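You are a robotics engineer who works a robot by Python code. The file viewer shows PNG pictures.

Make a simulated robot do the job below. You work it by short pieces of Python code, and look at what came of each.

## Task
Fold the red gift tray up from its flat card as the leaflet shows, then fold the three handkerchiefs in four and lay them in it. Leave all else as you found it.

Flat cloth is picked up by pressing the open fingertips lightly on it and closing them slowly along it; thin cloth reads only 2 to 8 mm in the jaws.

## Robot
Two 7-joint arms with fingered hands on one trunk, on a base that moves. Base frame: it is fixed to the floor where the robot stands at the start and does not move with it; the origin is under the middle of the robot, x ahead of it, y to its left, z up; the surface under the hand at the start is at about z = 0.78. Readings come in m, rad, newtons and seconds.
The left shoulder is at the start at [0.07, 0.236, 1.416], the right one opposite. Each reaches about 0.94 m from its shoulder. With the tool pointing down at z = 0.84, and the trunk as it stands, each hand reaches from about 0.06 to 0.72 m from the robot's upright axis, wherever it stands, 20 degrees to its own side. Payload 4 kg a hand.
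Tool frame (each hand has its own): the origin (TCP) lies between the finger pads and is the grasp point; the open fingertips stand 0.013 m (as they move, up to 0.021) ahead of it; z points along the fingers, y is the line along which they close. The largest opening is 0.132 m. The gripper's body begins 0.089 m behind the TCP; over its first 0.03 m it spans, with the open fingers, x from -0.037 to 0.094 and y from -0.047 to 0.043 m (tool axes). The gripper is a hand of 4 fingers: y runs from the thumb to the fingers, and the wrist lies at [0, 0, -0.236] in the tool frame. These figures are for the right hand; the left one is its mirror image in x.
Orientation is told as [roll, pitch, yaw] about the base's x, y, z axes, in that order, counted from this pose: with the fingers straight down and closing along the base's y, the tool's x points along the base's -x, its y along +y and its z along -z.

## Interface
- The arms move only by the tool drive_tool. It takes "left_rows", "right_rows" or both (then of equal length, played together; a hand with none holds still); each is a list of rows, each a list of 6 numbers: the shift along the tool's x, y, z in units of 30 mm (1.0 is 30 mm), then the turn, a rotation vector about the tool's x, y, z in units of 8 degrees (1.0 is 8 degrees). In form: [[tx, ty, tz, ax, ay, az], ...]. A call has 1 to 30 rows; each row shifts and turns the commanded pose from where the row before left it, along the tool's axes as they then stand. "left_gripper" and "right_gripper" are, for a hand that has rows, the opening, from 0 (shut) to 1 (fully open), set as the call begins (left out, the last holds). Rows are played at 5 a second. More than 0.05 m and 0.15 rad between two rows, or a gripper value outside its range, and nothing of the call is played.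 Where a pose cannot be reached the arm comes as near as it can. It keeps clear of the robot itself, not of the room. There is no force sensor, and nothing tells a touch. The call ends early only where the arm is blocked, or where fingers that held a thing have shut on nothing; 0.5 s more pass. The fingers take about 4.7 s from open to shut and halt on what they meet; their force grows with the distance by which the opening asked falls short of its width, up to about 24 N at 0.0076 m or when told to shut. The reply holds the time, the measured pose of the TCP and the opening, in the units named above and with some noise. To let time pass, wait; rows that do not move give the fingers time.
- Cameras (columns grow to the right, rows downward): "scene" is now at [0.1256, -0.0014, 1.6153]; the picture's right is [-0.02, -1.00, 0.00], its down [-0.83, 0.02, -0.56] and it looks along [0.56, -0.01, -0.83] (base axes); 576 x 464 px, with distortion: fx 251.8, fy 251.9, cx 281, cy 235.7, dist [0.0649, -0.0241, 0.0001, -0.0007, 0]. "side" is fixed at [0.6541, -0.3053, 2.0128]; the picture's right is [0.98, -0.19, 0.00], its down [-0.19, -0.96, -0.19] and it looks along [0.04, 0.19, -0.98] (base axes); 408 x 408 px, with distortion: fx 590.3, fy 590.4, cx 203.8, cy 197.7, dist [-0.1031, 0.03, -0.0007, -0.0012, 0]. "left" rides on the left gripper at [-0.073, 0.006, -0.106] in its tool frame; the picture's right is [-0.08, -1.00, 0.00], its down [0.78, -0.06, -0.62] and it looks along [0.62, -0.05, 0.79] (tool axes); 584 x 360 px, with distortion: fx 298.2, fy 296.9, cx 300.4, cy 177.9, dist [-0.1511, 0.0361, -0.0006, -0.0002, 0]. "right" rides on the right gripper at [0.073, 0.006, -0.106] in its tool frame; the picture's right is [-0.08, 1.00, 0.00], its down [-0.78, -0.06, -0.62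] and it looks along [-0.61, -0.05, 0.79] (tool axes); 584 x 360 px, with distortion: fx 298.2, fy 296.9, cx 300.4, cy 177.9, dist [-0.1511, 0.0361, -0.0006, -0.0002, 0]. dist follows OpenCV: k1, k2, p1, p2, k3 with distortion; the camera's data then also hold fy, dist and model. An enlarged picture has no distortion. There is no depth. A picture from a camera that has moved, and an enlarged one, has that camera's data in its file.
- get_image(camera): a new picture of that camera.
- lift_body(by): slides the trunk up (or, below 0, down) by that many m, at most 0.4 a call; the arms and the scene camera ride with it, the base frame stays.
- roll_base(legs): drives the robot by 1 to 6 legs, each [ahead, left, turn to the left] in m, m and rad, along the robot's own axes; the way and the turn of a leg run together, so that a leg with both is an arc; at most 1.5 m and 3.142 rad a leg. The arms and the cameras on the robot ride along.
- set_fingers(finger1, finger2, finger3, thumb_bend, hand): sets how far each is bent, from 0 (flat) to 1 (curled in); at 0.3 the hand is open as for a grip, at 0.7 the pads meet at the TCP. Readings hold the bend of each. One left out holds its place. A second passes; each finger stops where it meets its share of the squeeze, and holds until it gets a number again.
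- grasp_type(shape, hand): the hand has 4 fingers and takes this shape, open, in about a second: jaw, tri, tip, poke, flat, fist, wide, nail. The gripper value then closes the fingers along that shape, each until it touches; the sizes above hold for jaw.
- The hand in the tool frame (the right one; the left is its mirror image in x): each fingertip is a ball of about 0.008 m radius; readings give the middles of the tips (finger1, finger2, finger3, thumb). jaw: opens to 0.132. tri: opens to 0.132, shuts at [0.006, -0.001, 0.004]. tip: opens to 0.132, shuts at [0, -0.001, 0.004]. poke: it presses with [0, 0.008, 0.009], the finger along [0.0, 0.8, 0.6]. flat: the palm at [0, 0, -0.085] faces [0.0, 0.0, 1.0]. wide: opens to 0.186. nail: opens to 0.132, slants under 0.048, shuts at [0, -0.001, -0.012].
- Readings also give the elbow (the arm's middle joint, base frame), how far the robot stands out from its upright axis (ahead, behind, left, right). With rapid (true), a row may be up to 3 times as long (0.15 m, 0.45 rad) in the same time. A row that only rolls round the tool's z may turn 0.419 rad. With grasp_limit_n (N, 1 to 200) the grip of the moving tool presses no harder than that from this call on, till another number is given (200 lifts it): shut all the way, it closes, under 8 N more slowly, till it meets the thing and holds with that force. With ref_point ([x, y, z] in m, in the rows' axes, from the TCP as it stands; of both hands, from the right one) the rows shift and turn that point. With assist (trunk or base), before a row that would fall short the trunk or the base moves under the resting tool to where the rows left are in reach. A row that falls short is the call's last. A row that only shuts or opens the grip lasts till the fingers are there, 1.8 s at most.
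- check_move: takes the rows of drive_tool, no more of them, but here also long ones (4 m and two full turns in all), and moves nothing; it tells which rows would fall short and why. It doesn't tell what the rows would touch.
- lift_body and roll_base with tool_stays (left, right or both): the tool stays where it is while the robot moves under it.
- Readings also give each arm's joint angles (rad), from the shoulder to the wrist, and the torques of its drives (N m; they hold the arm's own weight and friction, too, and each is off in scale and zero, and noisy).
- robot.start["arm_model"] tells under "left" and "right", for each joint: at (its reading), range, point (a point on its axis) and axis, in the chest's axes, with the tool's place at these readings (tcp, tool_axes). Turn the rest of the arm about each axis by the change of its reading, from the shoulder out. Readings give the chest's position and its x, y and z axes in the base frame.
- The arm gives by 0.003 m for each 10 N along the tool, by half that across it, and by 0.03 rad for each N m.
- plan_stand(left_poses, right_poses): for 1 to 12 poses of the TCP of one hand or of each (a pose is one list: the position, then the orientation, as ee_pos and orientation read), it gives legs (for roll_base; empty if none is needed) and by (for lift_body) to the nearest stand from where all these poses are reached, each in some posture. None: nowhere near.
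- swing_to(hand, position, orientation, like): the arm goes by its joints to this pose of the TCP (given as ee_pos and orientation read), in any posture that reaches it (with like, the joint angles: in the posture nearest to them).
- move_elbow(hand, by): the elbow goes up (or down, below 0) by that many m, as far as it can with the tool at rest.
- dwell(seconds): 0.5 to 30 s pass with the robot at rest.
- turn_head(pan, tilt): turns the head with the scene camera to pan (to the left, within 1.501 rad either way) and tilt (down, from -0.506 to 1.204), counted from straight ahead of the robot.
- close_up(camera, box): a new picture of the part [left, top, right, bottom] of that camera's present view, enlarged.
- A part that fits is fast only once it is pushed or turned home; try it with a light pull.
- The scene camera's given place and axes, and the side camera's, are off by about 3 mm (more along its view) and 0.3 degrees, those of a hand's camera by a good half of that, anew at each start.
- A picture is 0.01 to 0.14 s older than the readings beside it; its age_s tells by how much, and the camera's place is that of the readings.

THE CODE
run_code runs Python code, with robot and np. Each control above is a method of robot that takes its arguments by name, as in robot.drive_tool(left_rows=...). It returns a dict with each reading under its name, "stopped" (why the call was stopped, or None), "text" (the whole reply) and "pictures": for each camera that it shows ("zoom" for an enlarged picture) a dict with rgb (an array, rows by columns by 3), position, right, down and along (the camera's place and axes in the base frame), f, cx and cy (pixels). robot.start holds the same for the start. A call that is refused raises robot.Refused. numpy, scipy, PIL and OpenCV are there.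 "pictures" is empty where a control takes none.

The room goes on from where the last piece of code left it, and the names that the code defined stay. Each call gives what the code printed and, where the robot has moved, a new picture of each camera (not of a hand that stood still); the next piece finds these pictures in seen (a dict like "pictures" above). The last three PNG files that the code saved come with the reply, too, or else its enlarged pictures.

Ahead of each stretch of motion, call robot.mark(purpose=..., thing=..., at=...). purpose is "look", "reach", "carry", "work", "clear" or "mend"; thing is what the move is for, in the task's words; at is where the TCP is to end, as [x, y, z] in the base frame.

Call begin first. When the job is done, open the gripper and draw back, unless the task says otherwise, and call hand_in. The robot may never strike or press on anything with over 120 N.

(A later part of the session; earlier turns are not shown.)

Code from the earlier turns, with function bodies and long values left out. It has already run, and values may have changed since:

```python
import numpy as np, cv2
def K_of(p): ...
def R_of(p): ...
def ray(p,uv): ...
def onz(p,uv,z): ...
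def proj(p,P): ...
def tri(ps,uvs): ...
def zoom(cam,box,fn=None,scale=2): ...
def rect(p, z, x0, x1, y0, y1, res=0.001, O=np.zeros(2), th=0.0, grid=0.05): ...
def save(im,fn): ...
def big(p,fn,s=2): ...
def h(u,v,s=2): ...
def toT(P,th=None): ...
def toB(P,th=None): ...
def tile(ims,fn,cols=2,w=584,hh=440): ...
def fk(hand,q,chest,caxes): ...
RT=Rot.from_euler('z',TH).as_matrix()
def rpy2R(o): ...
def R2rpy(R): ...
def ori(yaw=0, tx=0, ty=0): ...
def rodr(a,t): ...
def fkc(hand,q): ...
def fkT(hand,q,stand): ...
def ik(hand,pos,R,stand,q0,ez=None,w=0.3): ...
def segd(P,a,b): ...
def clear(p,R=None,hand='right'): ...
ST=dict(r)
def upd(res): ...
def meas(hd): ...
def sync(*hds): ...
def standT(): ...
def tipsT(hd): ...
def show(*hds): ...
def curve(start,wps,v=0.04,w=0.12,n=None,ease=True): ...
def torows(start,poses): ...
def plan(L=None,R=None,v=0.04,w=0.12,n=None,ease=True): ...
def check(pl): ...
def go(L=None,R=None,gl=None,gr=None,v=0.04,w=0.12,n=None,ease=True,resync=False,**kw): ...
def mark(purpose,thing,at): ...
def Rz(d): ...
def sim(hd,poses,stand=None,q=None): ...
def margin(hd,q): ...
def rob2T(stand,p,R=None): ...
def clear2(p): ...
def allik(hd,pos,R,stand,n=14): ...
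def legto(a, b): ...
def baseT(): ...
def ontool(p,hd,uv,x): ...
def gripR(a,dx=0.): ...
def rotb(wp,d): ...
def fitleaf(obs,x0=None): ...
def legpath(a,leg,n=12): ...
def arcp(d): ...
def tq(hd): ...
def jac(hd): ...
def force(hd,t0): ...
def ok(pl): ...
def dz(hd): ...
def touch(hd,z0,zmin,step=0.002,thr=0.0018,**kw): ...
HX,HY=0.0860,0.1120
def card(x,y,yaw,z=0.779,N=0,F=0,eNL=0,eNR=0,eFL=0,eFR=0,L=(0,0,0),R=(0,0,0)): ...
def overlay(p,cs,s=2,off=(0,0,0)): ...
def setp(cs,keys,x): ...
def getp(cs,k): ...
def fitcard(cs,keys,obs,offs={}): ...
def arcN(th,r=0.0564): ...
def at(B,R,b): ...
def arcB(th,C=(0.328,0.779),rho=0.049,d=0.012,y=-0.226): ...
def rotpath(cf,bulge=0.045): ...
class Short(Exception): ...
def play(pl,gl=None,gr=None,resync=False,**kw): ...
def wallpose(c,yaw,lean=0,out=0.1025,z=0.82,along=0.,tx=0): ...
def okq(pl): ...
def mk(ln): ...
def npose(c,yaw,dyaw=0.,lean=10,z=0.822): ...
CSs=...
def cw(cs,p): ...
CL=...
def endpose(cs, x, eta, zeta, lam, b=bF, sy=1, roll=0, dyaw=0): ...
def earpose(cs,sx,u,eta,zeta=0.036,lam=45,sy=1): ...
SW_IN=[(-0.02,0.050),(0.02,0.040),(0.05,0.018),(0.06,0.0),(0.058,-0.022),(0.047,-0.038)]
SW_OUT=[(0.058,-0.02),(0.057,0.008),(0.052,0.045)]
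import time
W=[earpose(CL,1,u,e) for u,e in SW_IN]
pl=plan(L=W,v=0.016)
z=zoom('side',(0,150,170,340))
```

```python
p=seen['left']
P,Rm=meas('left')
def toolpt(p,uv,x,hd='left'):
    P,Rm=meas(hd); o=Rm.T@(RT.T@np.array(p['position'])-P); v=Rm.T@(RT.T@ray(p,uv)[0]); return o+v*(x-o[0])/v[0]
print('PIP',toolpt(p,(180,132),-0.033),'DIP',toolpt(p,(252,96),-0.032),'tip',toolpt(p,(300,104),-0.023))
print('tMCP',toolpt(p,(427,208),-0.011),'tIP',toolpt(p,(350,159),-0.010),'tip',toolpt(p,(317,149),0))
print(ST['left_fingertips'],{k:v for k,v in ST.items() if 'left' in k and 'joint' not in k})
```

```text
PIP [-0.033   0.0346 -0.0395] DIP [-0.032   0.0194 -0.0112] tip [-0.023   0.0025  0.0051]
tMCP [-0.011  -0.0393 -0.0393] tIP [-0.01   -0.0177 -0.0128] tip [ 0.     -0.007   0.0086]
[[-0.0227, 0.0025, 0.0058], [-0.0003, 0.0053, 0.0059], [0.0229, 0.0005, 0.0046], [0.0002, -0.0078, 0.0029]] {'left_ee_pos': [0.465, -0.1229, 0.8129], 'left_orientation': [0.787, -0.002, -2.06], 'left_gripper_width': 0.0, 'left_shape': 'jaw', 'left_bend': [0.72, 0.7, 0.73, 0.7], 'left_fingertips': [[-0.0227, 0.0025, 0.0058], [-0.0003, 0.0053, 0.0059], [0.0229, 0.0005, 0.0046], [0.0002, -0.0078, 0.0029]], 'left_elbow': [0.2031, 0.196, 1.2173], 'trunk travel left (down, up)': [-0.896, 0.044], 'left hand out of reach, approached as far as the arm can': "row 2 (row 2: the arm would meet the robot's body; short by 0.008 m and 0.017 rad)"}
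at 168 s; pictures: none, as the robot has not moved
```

```python
from scipy.optimize import minimize
GEO={0.0:dict(f=[(0.032,-0.085),(0.035,-0.0395),(0.0194,-0.011),(0.004,0.005)],t=[(-0.033,-0.085),(-0.039,-0.039),(-0.018,-0.013),(-0.008,0.003)]),
     0.045:dict(f=[(0.032,-0.085),(0.046,-0.044),(0.040,-0.015),(0.030,0.005)],t=[(-0.033,-0.085),(-0.050,-0.042),(-0.037,-0.015),(-0.0316,0.004)]),
     0.132:dict(f=[(0.032,-0.085),(0.053,-0.052),(0.062,-0.023),(0.074,0.005)],t=[(-0.033,-0.085),(-0.0575,-0.048),(-0.070,-0.0185),(-0.076,0.004)])}
def geo(w):
    ks=sorted(GEO); out={}
    for n in 'ft':
        A=np.array([GEO[k][n] for k in ks]); out[n]=np.array([[np.interp(w,ks,A[:,i,j]) for j in range(2)] for i in range(4)])
    return out
RADS=[0.014,0.012,0.0105,0.008]
def hand2d(tcp,lam,w):
    l=np.radians(lam); y=np.array([-np.cos(l),np.sin(l)]); z=np.array([-np.sin(l),-np.cos(l)]); g=geo(w)
    return {n:np.array(tcp)+g[n][:,:1]*y+g[n][:,1:]*z for n in 'ft'},y,z
def tcp_from(which,B,lam,w):
    H,_,_=hand2d((0,0),lam,w); return np.array(B)-H[which][3]
def balls(H):
    C=[];r=[]
    for n in 'ft':
        for i in range(3):
            for s in np.linspace(0,1,6): C.append(H[n][i]*(1-s)+H[n][i+1]*s); r.append(RADS[i]*(1-s)+RADS[i+1]*s)
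    return np.array(C),np.array(r)
LL=np.array([0.065,0.009,0.0625])
def flap(a):
    t=np.cumsum(a); return np.vstack([[0,0],np.cumsum(LL[:,None]*np.c_[np.cos(t),np.sin(t)],0)])
def pen(P,C,r):
    e=0
    for i in range(3):
        d=P[i+1]-P[i]; s=np.clip((C-P[i])@d/(d@d),0,1); dist=np.linalg.norm(C-P[i]-s[:,None]*d,axis=1)
        e+=(np.maximum(r+0.0015-dist,0)**2).sum()
    return e
def simflap(path,a0=None,ap0=None,ke=0.18,sub=0.002):
    a=np.zeros(3) if a0 is None else np.array(a0,float); ap=np.zeros(3) if ap0 is None else np.array(ap0,float); out=[]
    prev=None
    for k,(tcp,lam,w) in enumerate(path):
        cur=np.r_[tcp,lam,w]
        n=1 if prev is None else int(max(1,np.linalg.norm(cur[:2]-prev[:2])/sub,abs(cur[2]-prev[2])/1.5,abs(cur[3]-prev[3])/0.003))
        for s in np.linspace(0,1,n+1)[1:]:
            c=cur if prev is None else prev*(1-s)+cur*s
            H,_,_=hand2d(c[:2],c[2],c[3]); C,r=balls(H); a_old=a.copy()
            def E(x):
                P=flap(x); pl_=np.maximum(ap,0.52*x)
                e=(0.5*ke*(x-pl_)**2+0.5*ke*(0.48/0.52)*(pl_**2)).sum()
                e+=0.5*0.1*max(x[0]-np.radians(80),0)**2+0.5*50*min(x[0],0)**2
                e+=0.5*1500*min(P[3,1]+0.003,0)**2*(P[3,0]<0.05)
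                return e+0.5*4000*pen(P,C,r)+0.02*((x-a_old)**2).sum()
            a=minimize(E,a,method='BFGS',options=dict(gtol=1e-5)).x; ap=np.maximum(ap,0.52*a)
        prev=cur; out.append((cur,a.copy(),ap.copy()))
    return out
def drawsim(out,fn,edge=0.10,cols=4):
    ims=[];S=1100
    X=lambda p:(int((p[0]+0.09)*S),int((0.2-p[1])*S))
    for cur,a,ap in out:
        im=np.full((int(0.29*S),int(0.33*S),3),255,'u1')
        cv2.rectangle(im,X((-0.09,-0.0015)),X((edge,-0.03)),(150,150,150),-1)
        cv2.line(im,X((-0.003,0)),X((-0.003,0.072)),(0,160,0),1)
        H,y,z=hand2d(cur[:2],cur[2],cur[3]); C,r=balls(H)
        for c_,r_ in zip(C,r): cv2.circle(im,X(c_),int(r_*S),(60,60,200),1)
        B=[cur[:2]+y*a_+z*b_ for a_,b_ in[(-0.047,-0.089),(0.043,-0.089),(0.043,-0.16),(-0.047,-0.16)]]
        cv2.polylines(im,[np.array([X(b) for b in B])],True,(0,0,0),1)
        cv2.polylines(im,[np.array([X(b) for b in flap(a)])],False,(220,0,0),2)
        cv2.putText(im,'lam%.0f w%.3f a%s'%(cur[2],cur[3],np.round(np.degrees(a)).astype(int)),(3,14),0,0.45,(0,0,0),1)
        ims.append(im)
    tile(ims,fn,cols=cols,w=ims[0].shape[1],hh=ims[0].shape[0])
Fp=lambda e,z_,lam,w:(tcp_from('f',(e,z_),lam,w),lam,w)
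Tp=lambda e,z_,lam,w:(tcp_from('t',(e,z_),lam,w),lam,w)
path=[Fp(0.15,-0.03,80,0.02),Fp(0.118,-0.03,80,0.02),Fp(0.115,0.0,80,0.02),Fp(0.095,0.03,80,0.02),Fp(0.075,0.05,78,0.02),Fp(0.045,0.06,75,0.02),Tp(0.018,0.04,75,0.02),
      Tp(0.011,0.04,75,0.065),Tp(0.011,0.04,60,0.068),Tp(0.011,0.04,45,0.066),Tp(0.011,0.04,35,0.058),Tp(0.011,0.04,15,0.046),Tp(0.011,0.035,0,0.025),Tp(0.010,0.025,0,0.012)]
out=simflap(path); drawsim(out,'a.png')
```

```text
at 168 s; pictures: a.png
```

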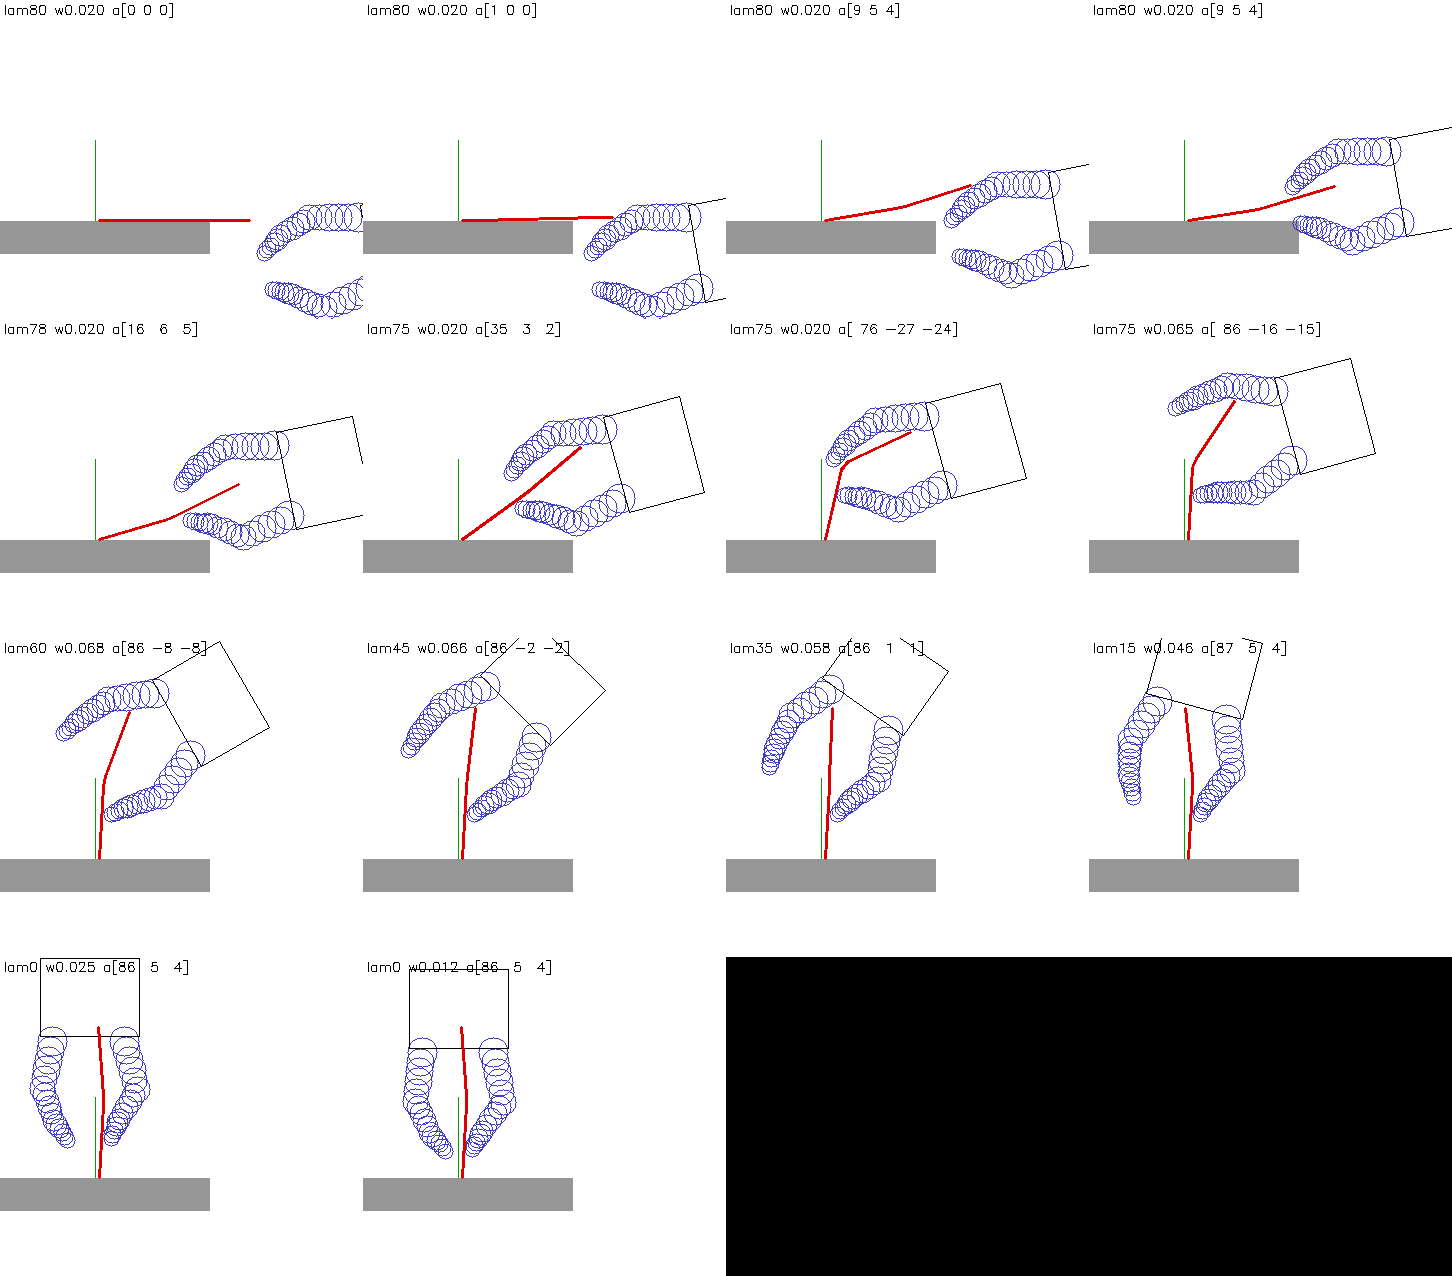

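```python
def simflap(path,a0=None,ap0=None,ke=0.18,sub=0.002):
    a=np.zeros(3) if a0 is None else np.array(a0,float); ap=np.zeros(3) if ap0 is None else np.array(ap0,float); out=[]
    prev=None
    for k,(tcp,lam,w) in enumerate(path):
        cur=np.r_[tcp,lam,w]
        n=1 if prev is None else int(max(1,np.linalg.norm(cur[:2]-prev[:2])/sub,abs(cur[2]-prev[2])/1.5,abs(cur[3]-prev[3])/0.003))
        for s in np.linspace(0,1,n+1)[1:]:
            c=cur if prev is None else prev*(1-s)+cur*s
            H,_,_=hand2d(c[:2],c[2],c[3]); C,r=balls(H)
            def E(x):
                P=flap(x); pl_=np.maximum(ap,0.52*x)
                e=(0.5*ke*(x-pl_)**2+0.5*ke*(0.48/0.52)*(pl_**2)).sum()
                e+=0.5*0.1*max(x[0]-np.radians(80),0)**2+0.5*50*min(x[0],0)**2
                e+=0.5*1500*min(P[3,1]+0.003,0)**2*(P[3,0]<0.05)
                return 100*(e+0.5*4000*pen(P,C,r))
            for it in range(8):
                a2=minimize(E,a,method='L-BFGS-B',bounds=[(x-0.015,x+0.015) for x in a]).x; d=np.abs(a2-a).max(); a=a2
                if d<0.012: break
            ap=np.maximum(ap,0.52*a)
        prev=cur; out.append((cur,a.copy(),ap.copy()))
    return out
path=[Fp(0.15,-0.03,80,0.0),Fp(0.116,-0.03,80,0.0),Fp(0.112,0.005,80,0.0),Fp(0.09,0.03,78,0.0),Fp(0.065,0.042,72,0.0),Fp(0.04,0.052,68,0.0),Tp(0.022,0.045,68,0.0),Tp(0.018,0.042,70,0.03),
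      Tp(0.013,0.04,75,0.065),Tp(0.011,0.04,65,0.068),Tp(0.011,0.04,55,0.068),Tp(0.011,0.04,45,0.066),Tp(0.011,0.04,35,0.058),Tp(0.011,0.04,15,0.046),Tp(0.011,0.035,0,0.025),Tp(0.010,0.025,0,0.012)]
t0=time.time();out=simflap(path); drawsim(out,'a.png');print(time.time()-t0)
```

```text
1.757894515991211
at 168 s; pictures: a.png
```

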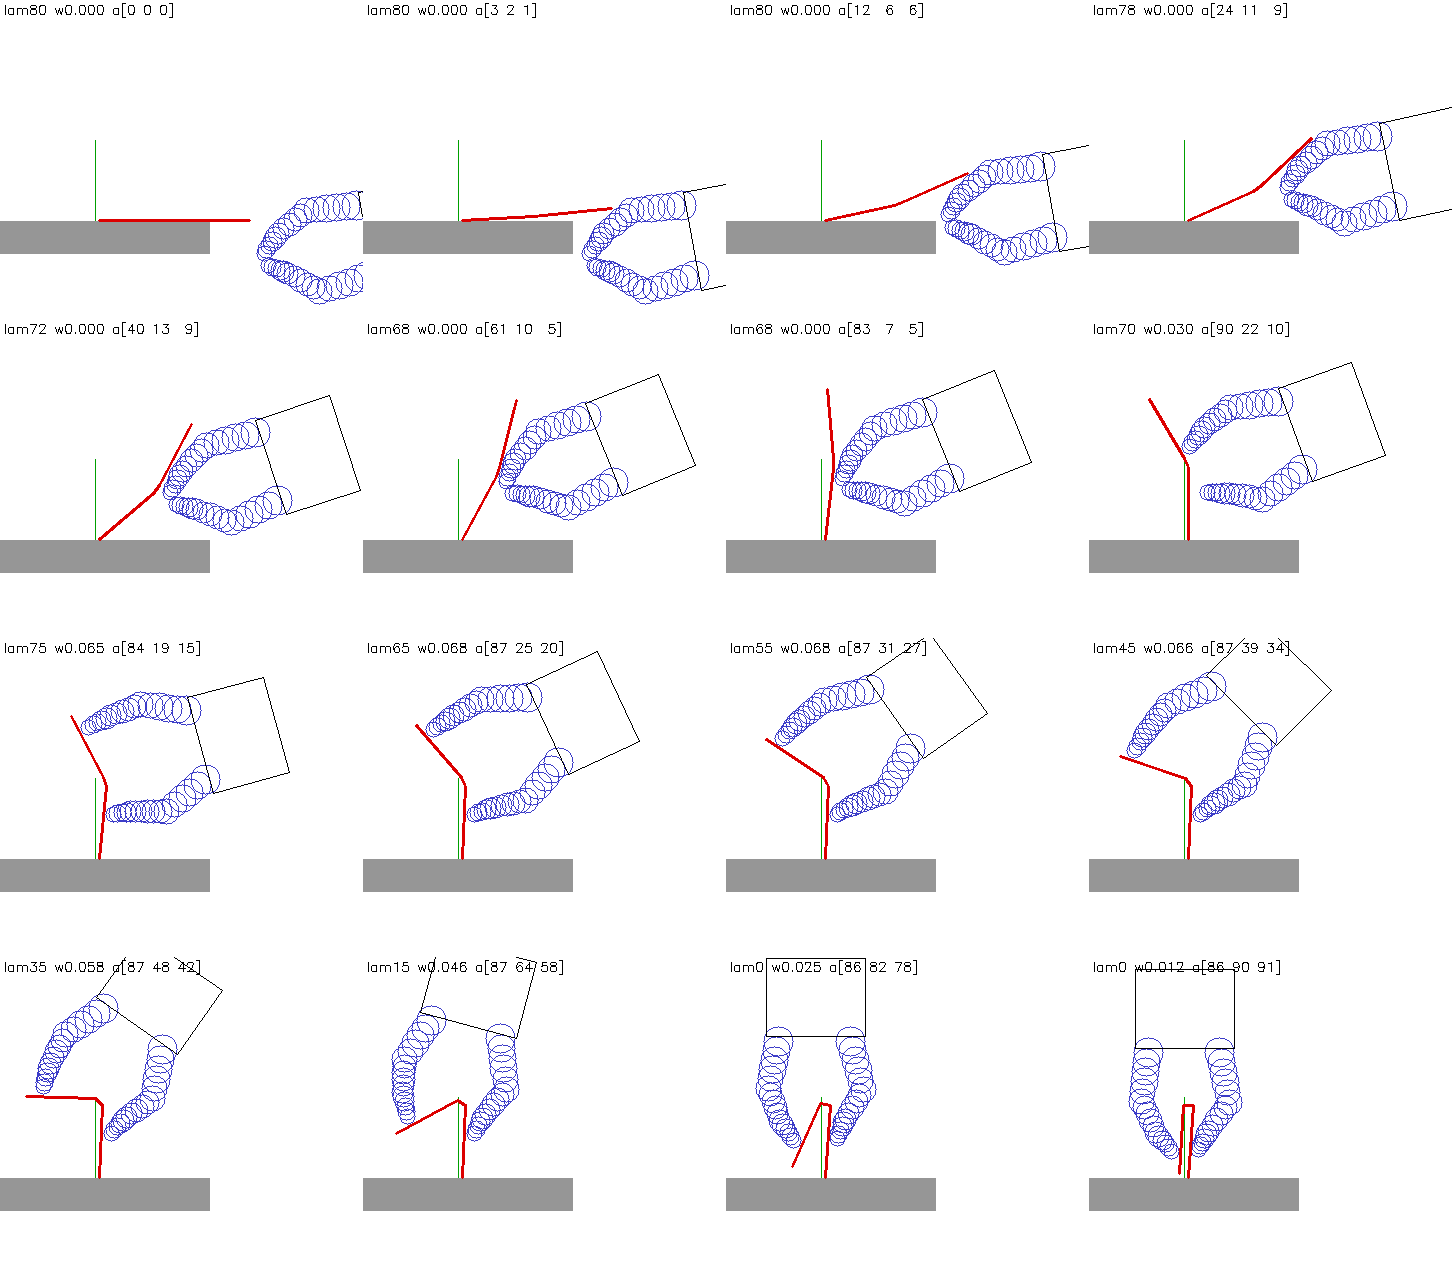

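```python
def p2(cs,x,s,sy=1,**k): return endpose(cs,x,s[0][0],s[0][1],s[1],b=np.zeros(3),sy=sy,**k)
W=[earpose(CL,1,u,e) for u,e in SW_OUT[:2]]+[endpose(CL,0.018,0.05,0.04,46),endpose(CL,-0.005,0.11,0.048,56),p2(CL,-0.022,Fp(0.158,0.025,72,0)),p2(CL,-0.03,Fp(0.156,-0.025,80,0))]
pl=plan(L=W,v=0.028)
print(len(pl['left']),okq(pl))
W2=W+[p2(CL,x,s) for x,s in zip([-0.03,-0.03,-0.025,-0.012,-0.003,0,0,0,0,0,0,0,0,0,0],path[1:])]
pl2=plan(L=W2,n=30); print(okq(pl2))
for q,ep,er,pts in sim('left',pl2['left'])[::3]: print(np.round(q,2),round(ep,4),round(er,3))
```

```text
11 (True, '')
(True, '')
[ 0.77  0.78 -2.05  1.78  0.38 -0.49  1.02] 0.0 0.0
[ 0.61  0.92 -2.16  1.87  0.73 -0.33  0.78] 0.0 0.0
[ 0.3   0.85 -2.17  1.55  1.17  0.09  0.78] 0.0 0.0
[-0.01  0.44 -1.83  0.69  1.35  0.45  1.18] 0.0 0.0
[ 0.28  0.71 -2.04  1.41  1.15  0.16  0.83] 0.0 0.0
[ 0.47  0.76 -2.03  1.63  0.97 -0.02  0.77] 0.0 0.0
[ 0.6   0.81 -2.02  1.83  0.73 -0.31  0.76] 0.0 0.0
[ 0.76  0.8  -1.95  1.95  0.27 -0.65  1.  ] 0.0 0.0
[ 0.86  0.68 -1.77  1.9  -0.49 -0.79  1.52] 0.0 0.0
[ 0.93  0.45 -1.67  1.69 -1.09 -0.65  1.91] 0.0 0.0
at 168 s; pictures: scene, side
```

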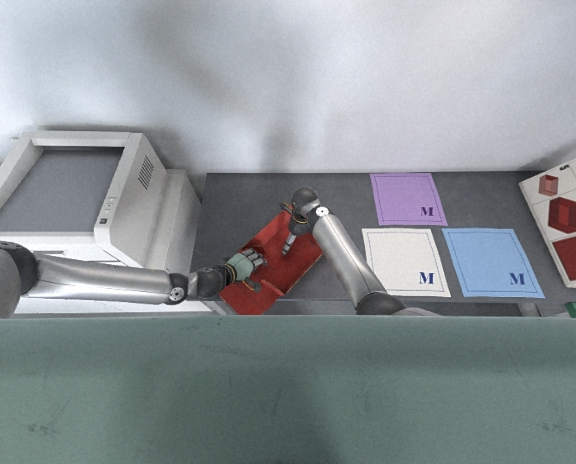

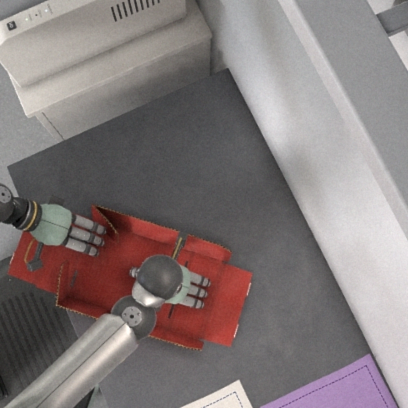

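```python
upd(robot.dwell(seconds=1.5))
pl=plan(L=W,v=0.024)
mark('reach','red gift tray end wall',W[-1][0])
play(pl)
show('left')
z=zoom('side',(0,150,170,340)); save(overlay(z,CSs,s=2,off=(0,0.005,-0.003)),'b.png')
save(overlay(seen['left'] if False else robot.get_image(camera='left')['pictures']['left'],dict(CL,eNL=78,eFL=75)),'a.png')
```

```text
t 172.3 stopped None stand [-0.007 -0.314  1.417 -0.001]
left T [ 0.2324 -0.1558  0.7508] d [ 0.2  1.  -0.1] dR [ 0.   0.  -0.1] z [ 0.73 -0.67 -0.17] y [ 0.13 -0.12  0.98] w 0.0 jaw
   q [-0.1   0.51 -1.63  0.8   1.25  0.62  1.06] tq [-1.31  5.27 -0.05  3.05  1.47  0.44 -0.16] elb [0.03 0.06 1.1 ]
at 172 s; pictures: scene, left, side, b.png, a.png
```

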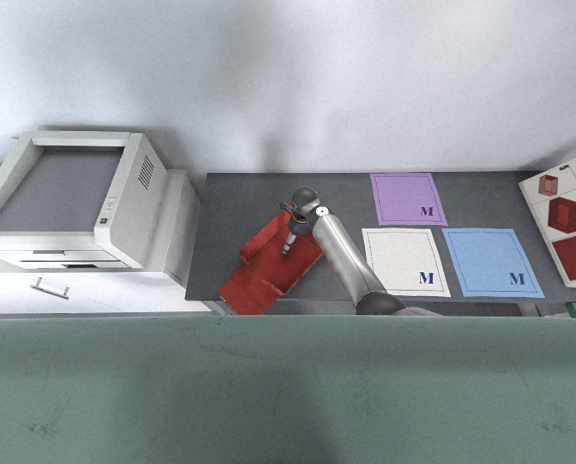

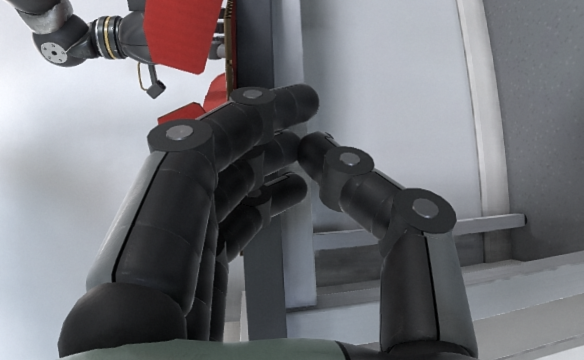

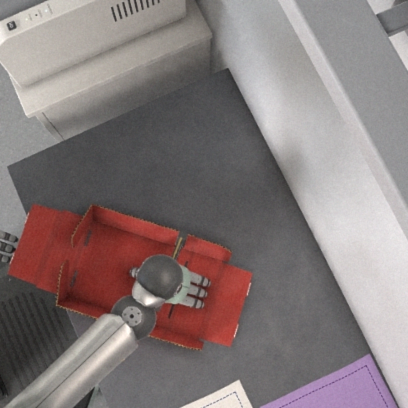

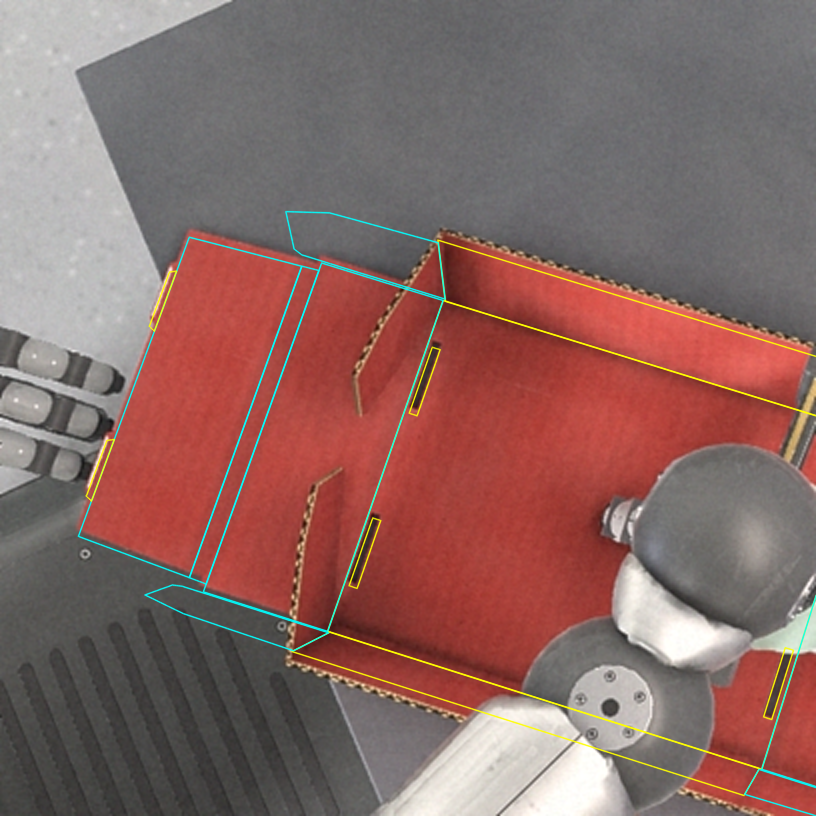

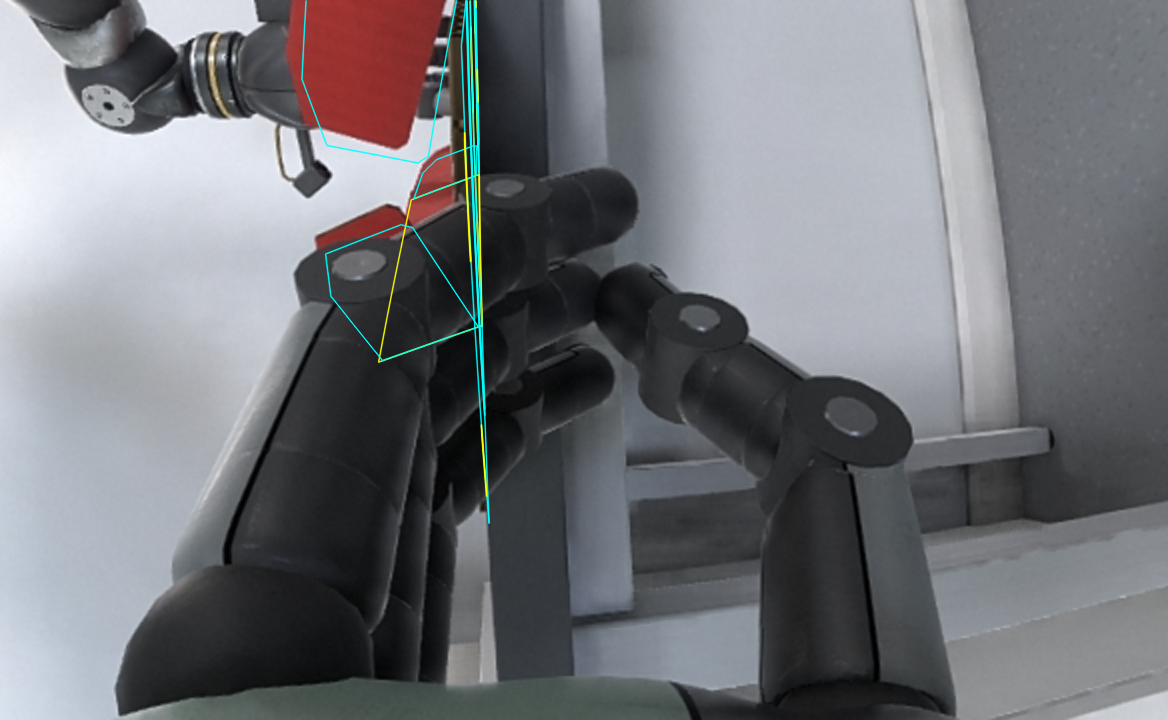

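```python
W=[p2(CL,x,s) for x,s in zip([-0.03,-0.028,-0.02,-0.01,-0.003,0],[Fp(0.118,-0.026,80,0.0),Fp(0.112,0.007,80,0.0),Fp(0.09,0.033,78,0.0),Fp(0.065,0.044,72,0.0),Fp(0.04,0.053,68,0.0),Tp(0.022,0.046,68,0.0)])]
pl=plan(L=W,v=0.014)
print(len(pl['left']))
mark('work','red gift tray end wall',W[-1][0])
play(pl)
show()
z=zoom('side',(0,150,170,340)); save(overlay(z,CSs,s=2,off=(0,0.005,-0.003)),'b.png')
```

```text
15
t 175.8 stopped None stand [-0.007 -0.314  1.416 -0.001]
left T [ 0.3563 -0.228   0.8338] d [0.6 0.9 0.3] dR [-0.1 -0.1  0. ] z [ 0.69 -0.62 -0.37] y [ 0.28 -0.25  0.93] w 0.0 jaw
   q [ 0.33  0.81 -1.82  1.66  0.8  -0.    0.7 ] tq [ 4.05  4.45  5.22  7.66  1.4   0.72 -0.07] elb [0.14 0.15 1.17]
right T [ 0.5156 -0.378   0.7896] d [3.3 1.5 7.1] dR [ 0.  -0.3 -0.1] z [ 0.01  0.   -1.  ] y [ 0.74 -0.68  0.  ] w 0.1319 jaw
   q [ 0.28 -0.08 -0.34  1.18 -0.2  -1.46  1.3 ] tq [ 7.99 -3.29 -0.15  3.7   0.06  0.57  0.04] elb [ 0.19 -0.51  1.09]
at 176 s; pictures: scene, left, side, b.png
```

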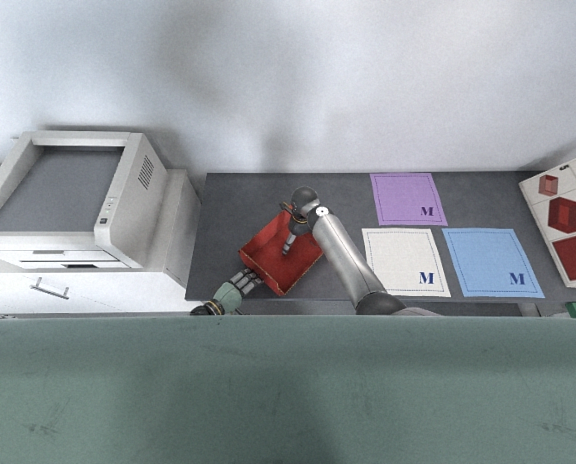

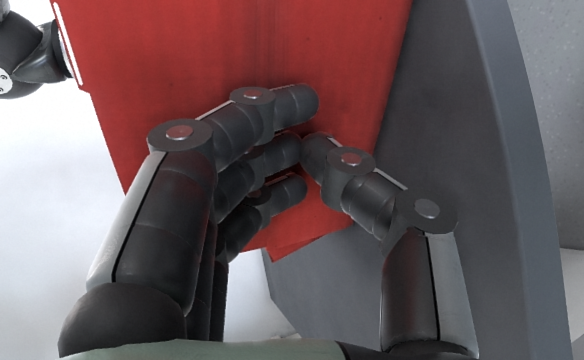

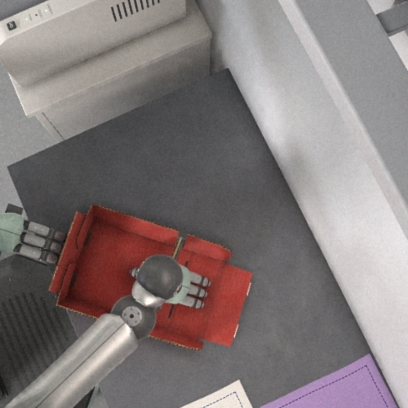

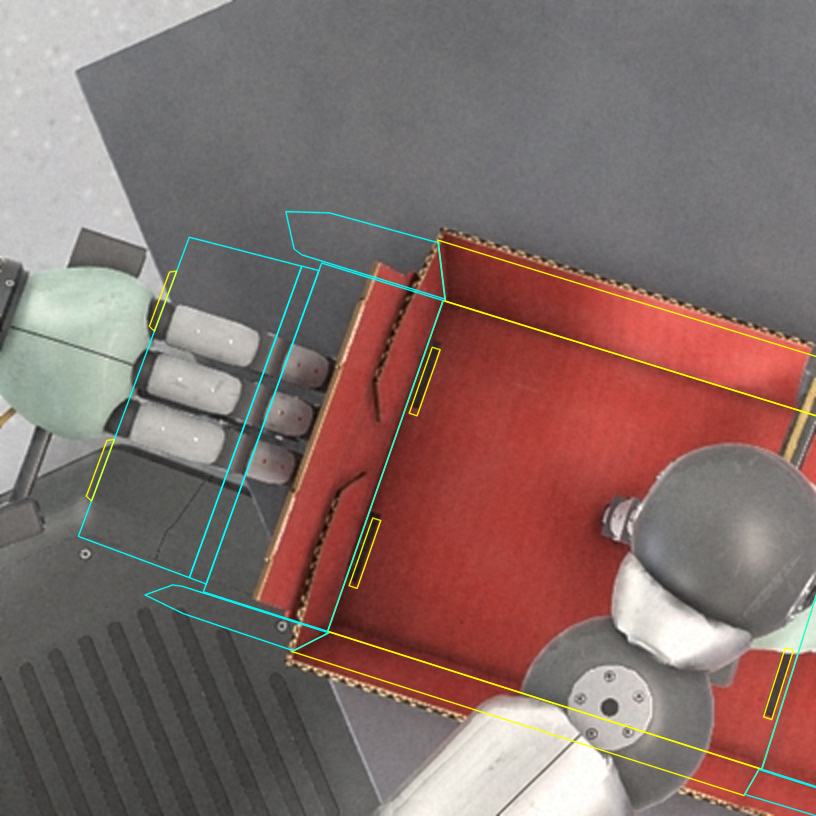

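```python
def lin2d(S,ns):
    out=[]
    for (a,b),n in zip(zip(S[:-1],S[1:]),ns):
        for s in np.linspace(0,1,n+1)[1:]: out.append((np.array(a[0])*(1-s)+np.array(b[0])*s,a[1]*(1-s)+b[1]*s,a[2]*(1-s)+b[2]*s))
    return out
S=[Tp(0.022,0.046,68,0.0),Tp(0.019,0.042,72,0.03),Tp(0.012,0.04,72,0.063),Tp(0.011,0.04,60,0.063),Tp(0.011,0.04,48,0.063),Tp(0.011,0.04,38,0.063)]
seq=lin2d(S,[6,6,3,3,4])
pl={'left':[p2(CL,0,s) for s in seq]}
o2=simflap(path[:7]+S[1:]); print([np.round(np.degrees(o[1])) for o in o2[7:]])
mark('work','red gift tray inner wall',pl['left'][-1][0])
play(pl,gl=0.063/0.132)
show(); print(np.round((tipsT('left')-cw(CL,(0,HY,0)))@Rz(CL['yaw'])-[0,0,CL['z']],4))
z=zoom('side',(0,150,170,340)); save(overlay(z,CSs,s=2,off=(0,0.005,-0.003)),'b.png')
```

```text
[array([88., 22., 10.]), array([86., 21., 16.]), array([87., 30., 24.]), array([87., 38., 33.]), array([87., 45., 39.])]
t 180.9 stopped None stand [-0.006 -0.314  1.416 -0.001]
left T [ 0.3864 -0.2555  0.8488] d [0.8 0.6 1.5] dR [-0.1 -0.2 -0.2] z [ 0.46 -0.42 -0.79] y [ 0.58 -0.53  0.62] w 0.0635 jaw
   q [ 0.64  0.82 -1.74  1.96  0.06 -0.7   1.  ] tq [ 7.15  3.16  6.54  7.24  0.67  0.23 -0.16] elb [0.21 0.15 1.21]
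right T [ 0.5156 -0.3779  0.7897] d [3.3 1.6 7.2] dR [-0.  -0.4 -0.1] z [ 0.01 -0.   -1.  ] y [ 0.74 -0.68  0.  ] w 0.1319 jaw
   q [ 0.28 -0.08 -0.34  1.18 -0.2  -1.47  1.3 ] tq [ 8.46 -3.37  0.3   3.08  0.05  0.43  0.02] elb [ 0.19 -0.51  1.09]
[[-0.0228 -0.0528  0.0906]
 [ 0.0013 -0.0532  0.0909]
 [ 0.0238 -0.0538  0.0908]
 [ 0.0013  0.0117  0.041 ]]
at 181 s; pictures: scene, left, side, b.png
```

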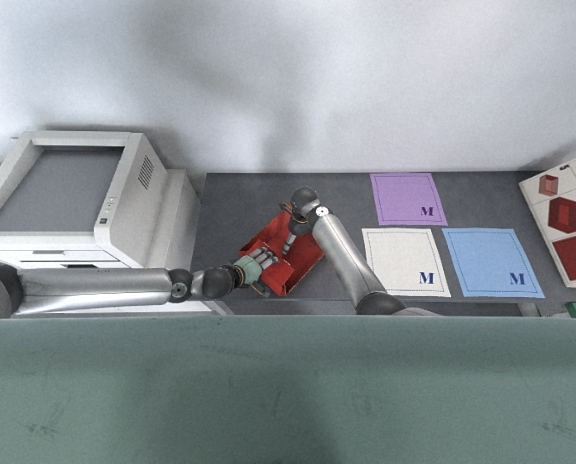

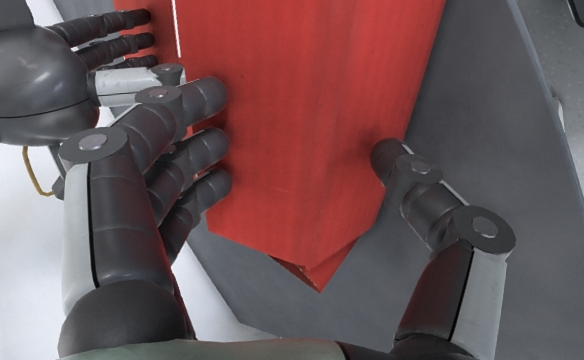

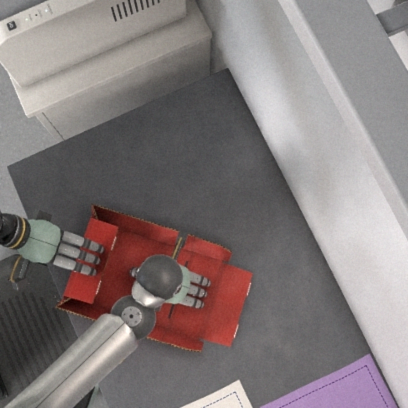

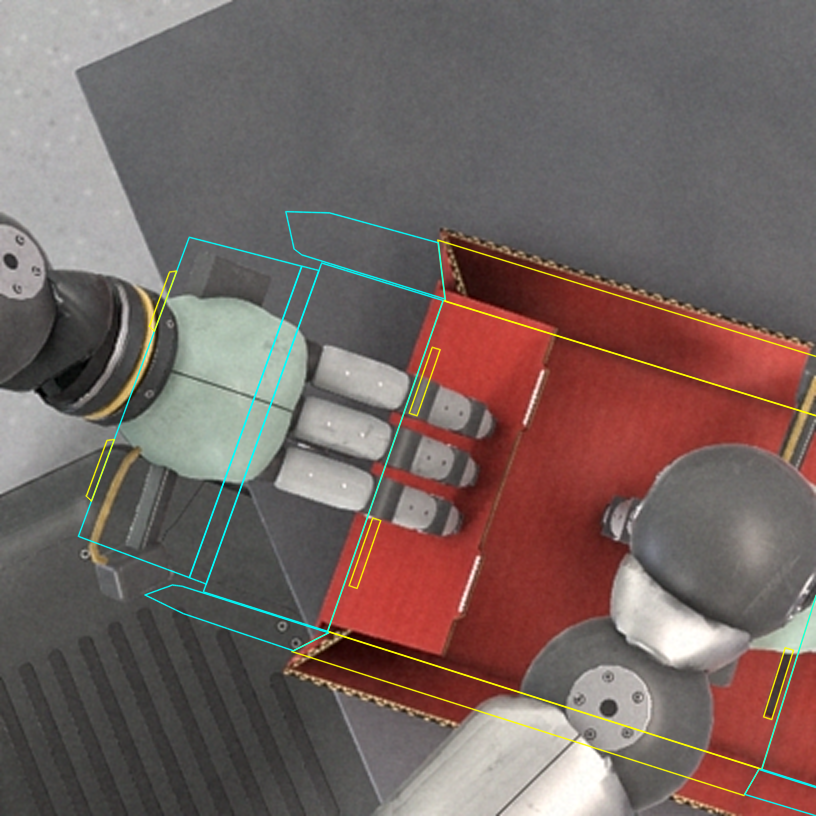

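```python
pr=robot.get_image(camera='right')['pictures']['right']; big(pr,'a.png')
z1=zoom('scene',(225,220,325,310),'b.png')
z2=zoom('side',(45,195,135,320),'c.png')
```

```text
at 181 s; pictures: a.png, b.png, c.png
```

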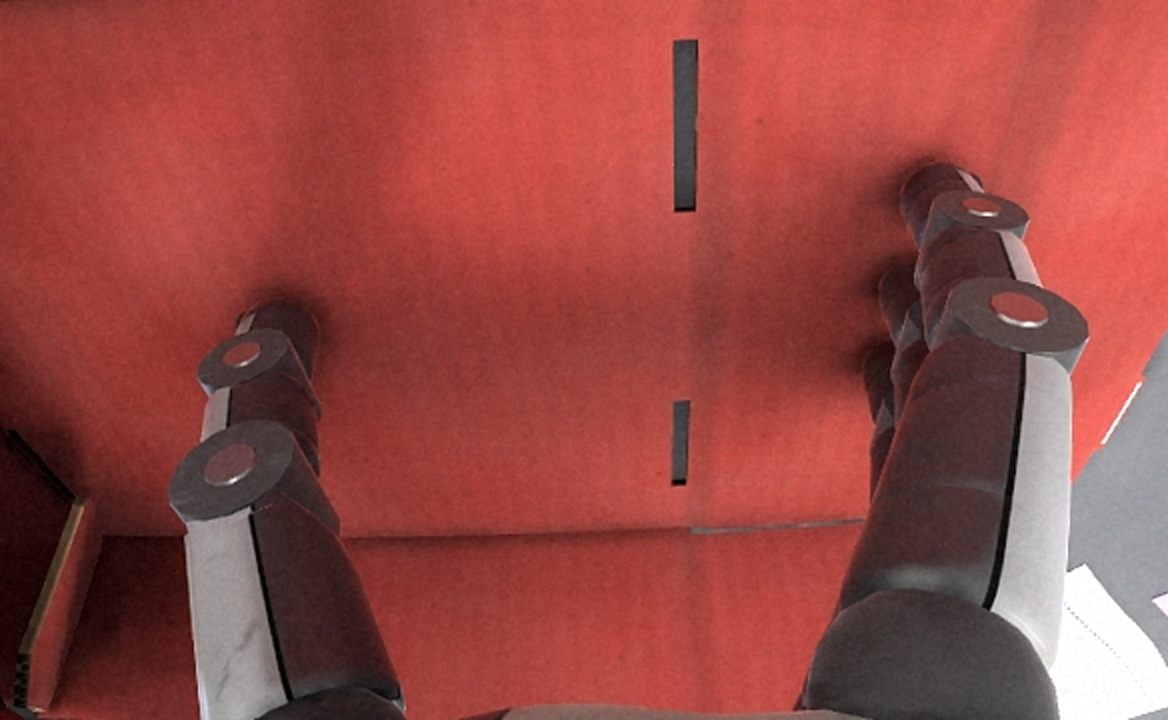

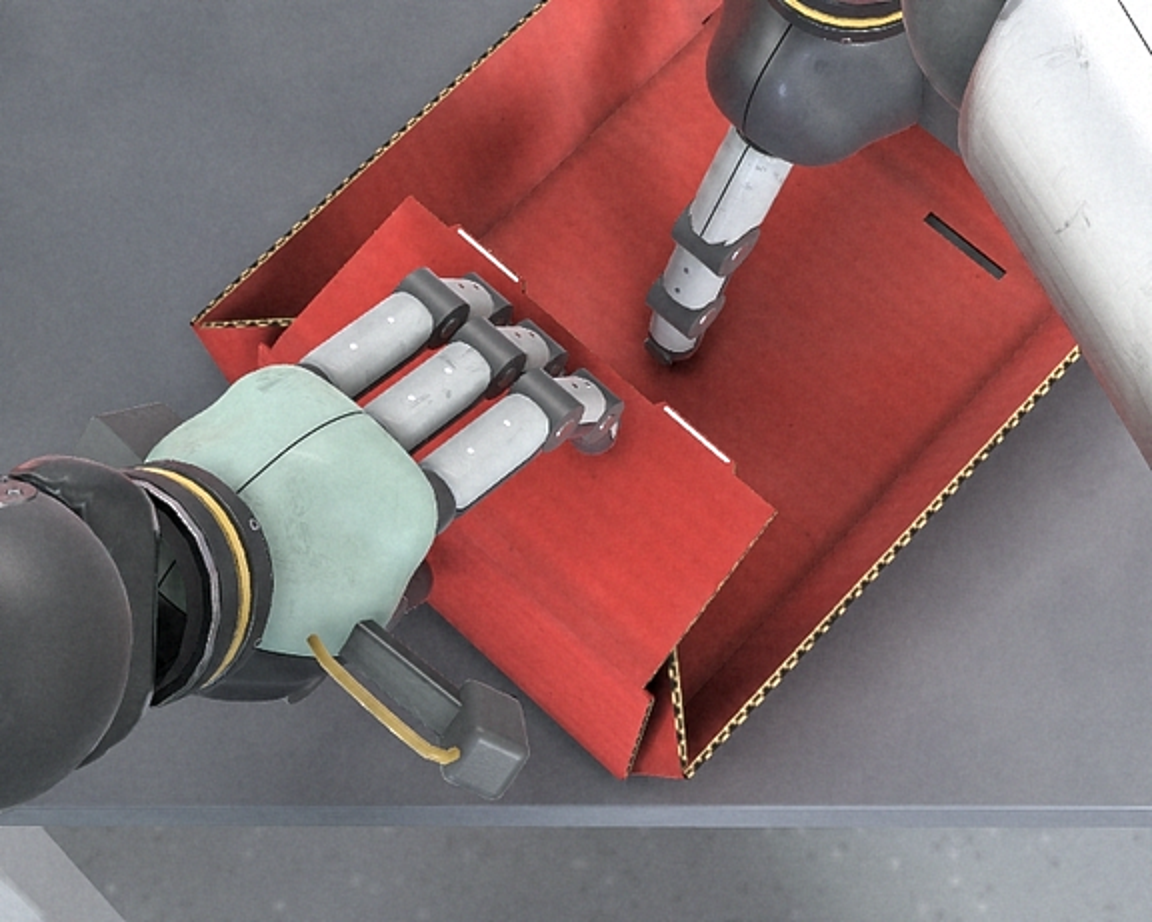

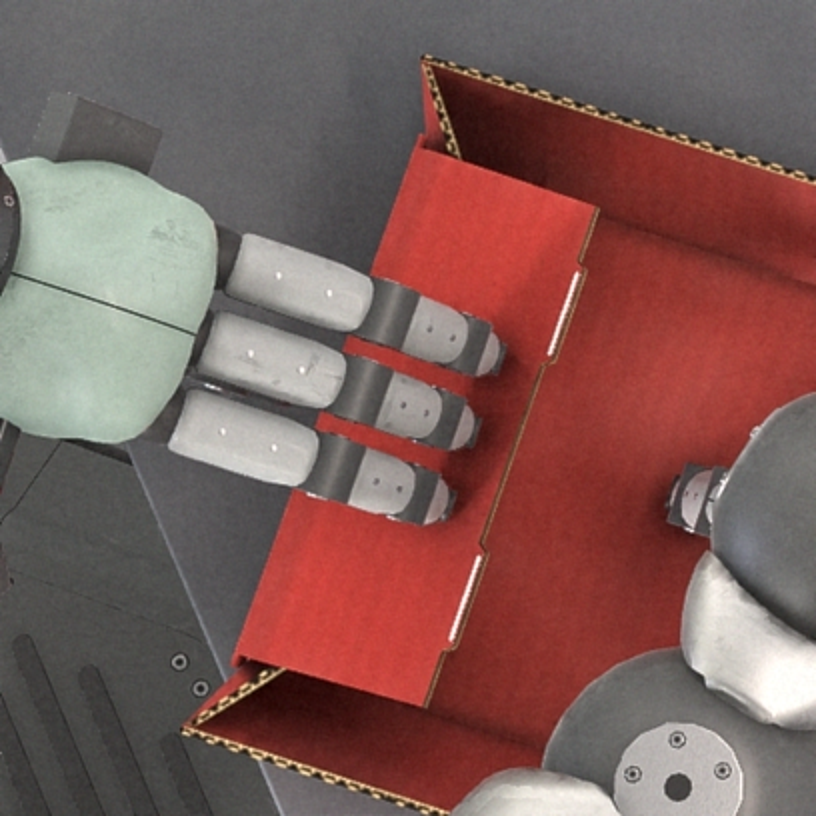

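```python
def rel(hd,cs,sy=1):
    P=(tipsT(hd)-cw(cs,(0,sy*HY,0)))@Rz(cs['yaw'])-[0,0,cs['z']]; P[:,1]*=sy; return np.round(P,4)
S=[Tp(0.011,0.04,38,0.063),Tp(0.011,0.04,32,0.052),Tp(0.011,0.04,22,0.052)]
pl={'left':[p2(CL,0,s) for s in lin2d(S,[3,5])]}
play(pl,gl=0.052/0.132)
show(); print(rel('left',CL))
z1=zoom('scene',(225,220,325,310),'b.png')
z2=zoom('side',(45,195,135,320),'c.png')
```

```text
t 183.0 stopped None stand [-0.01  -0.313  1.416 -0.001]
left T [ 0.3868 -0.2564  0.8513] d [ 0.1  0.8 15.4] dR [-1.7 -2.   0.2] z [ 0.31 -0.28 -0.91] y [ 0.67 -0.61  0.42] w 0.0516 jaw
   q [ 0.72  0.71 -1.56  1.94 -0.6  -0.83  1.46] tq [ 3.26  1.5   0.18 -3.71 -0.59  0.31 -0.16] elb [0.25 0.12 1.2 ]
right T [ 0.5151 -0.3777  0.7898] d [2.7 1.8 7.3] dR [ 0.1 -0.3 -0.1] z [ 0.  0. -1.] y [ 0.74 -0.68  0.  ] w 0.1317 jaw
   q [ 0.29 -0.08 -0.33  1.17 -0.21 -1.46  1.29] tq [ 7.45 -3.57 -0.83  3.36  0.02  0.05  0.11] elb [ 0.19 -0.51  1.09]
[[-0.0217 -0.0524  0.0817]
 [ 0.0006 -0.0519  0.0816]
 [ 0.0239 -0.0522  0.0812]
 [ 0.0002  0.0112  0.0539]]
at 183 s; pictures: scene, left, side, b.png, c.png
```

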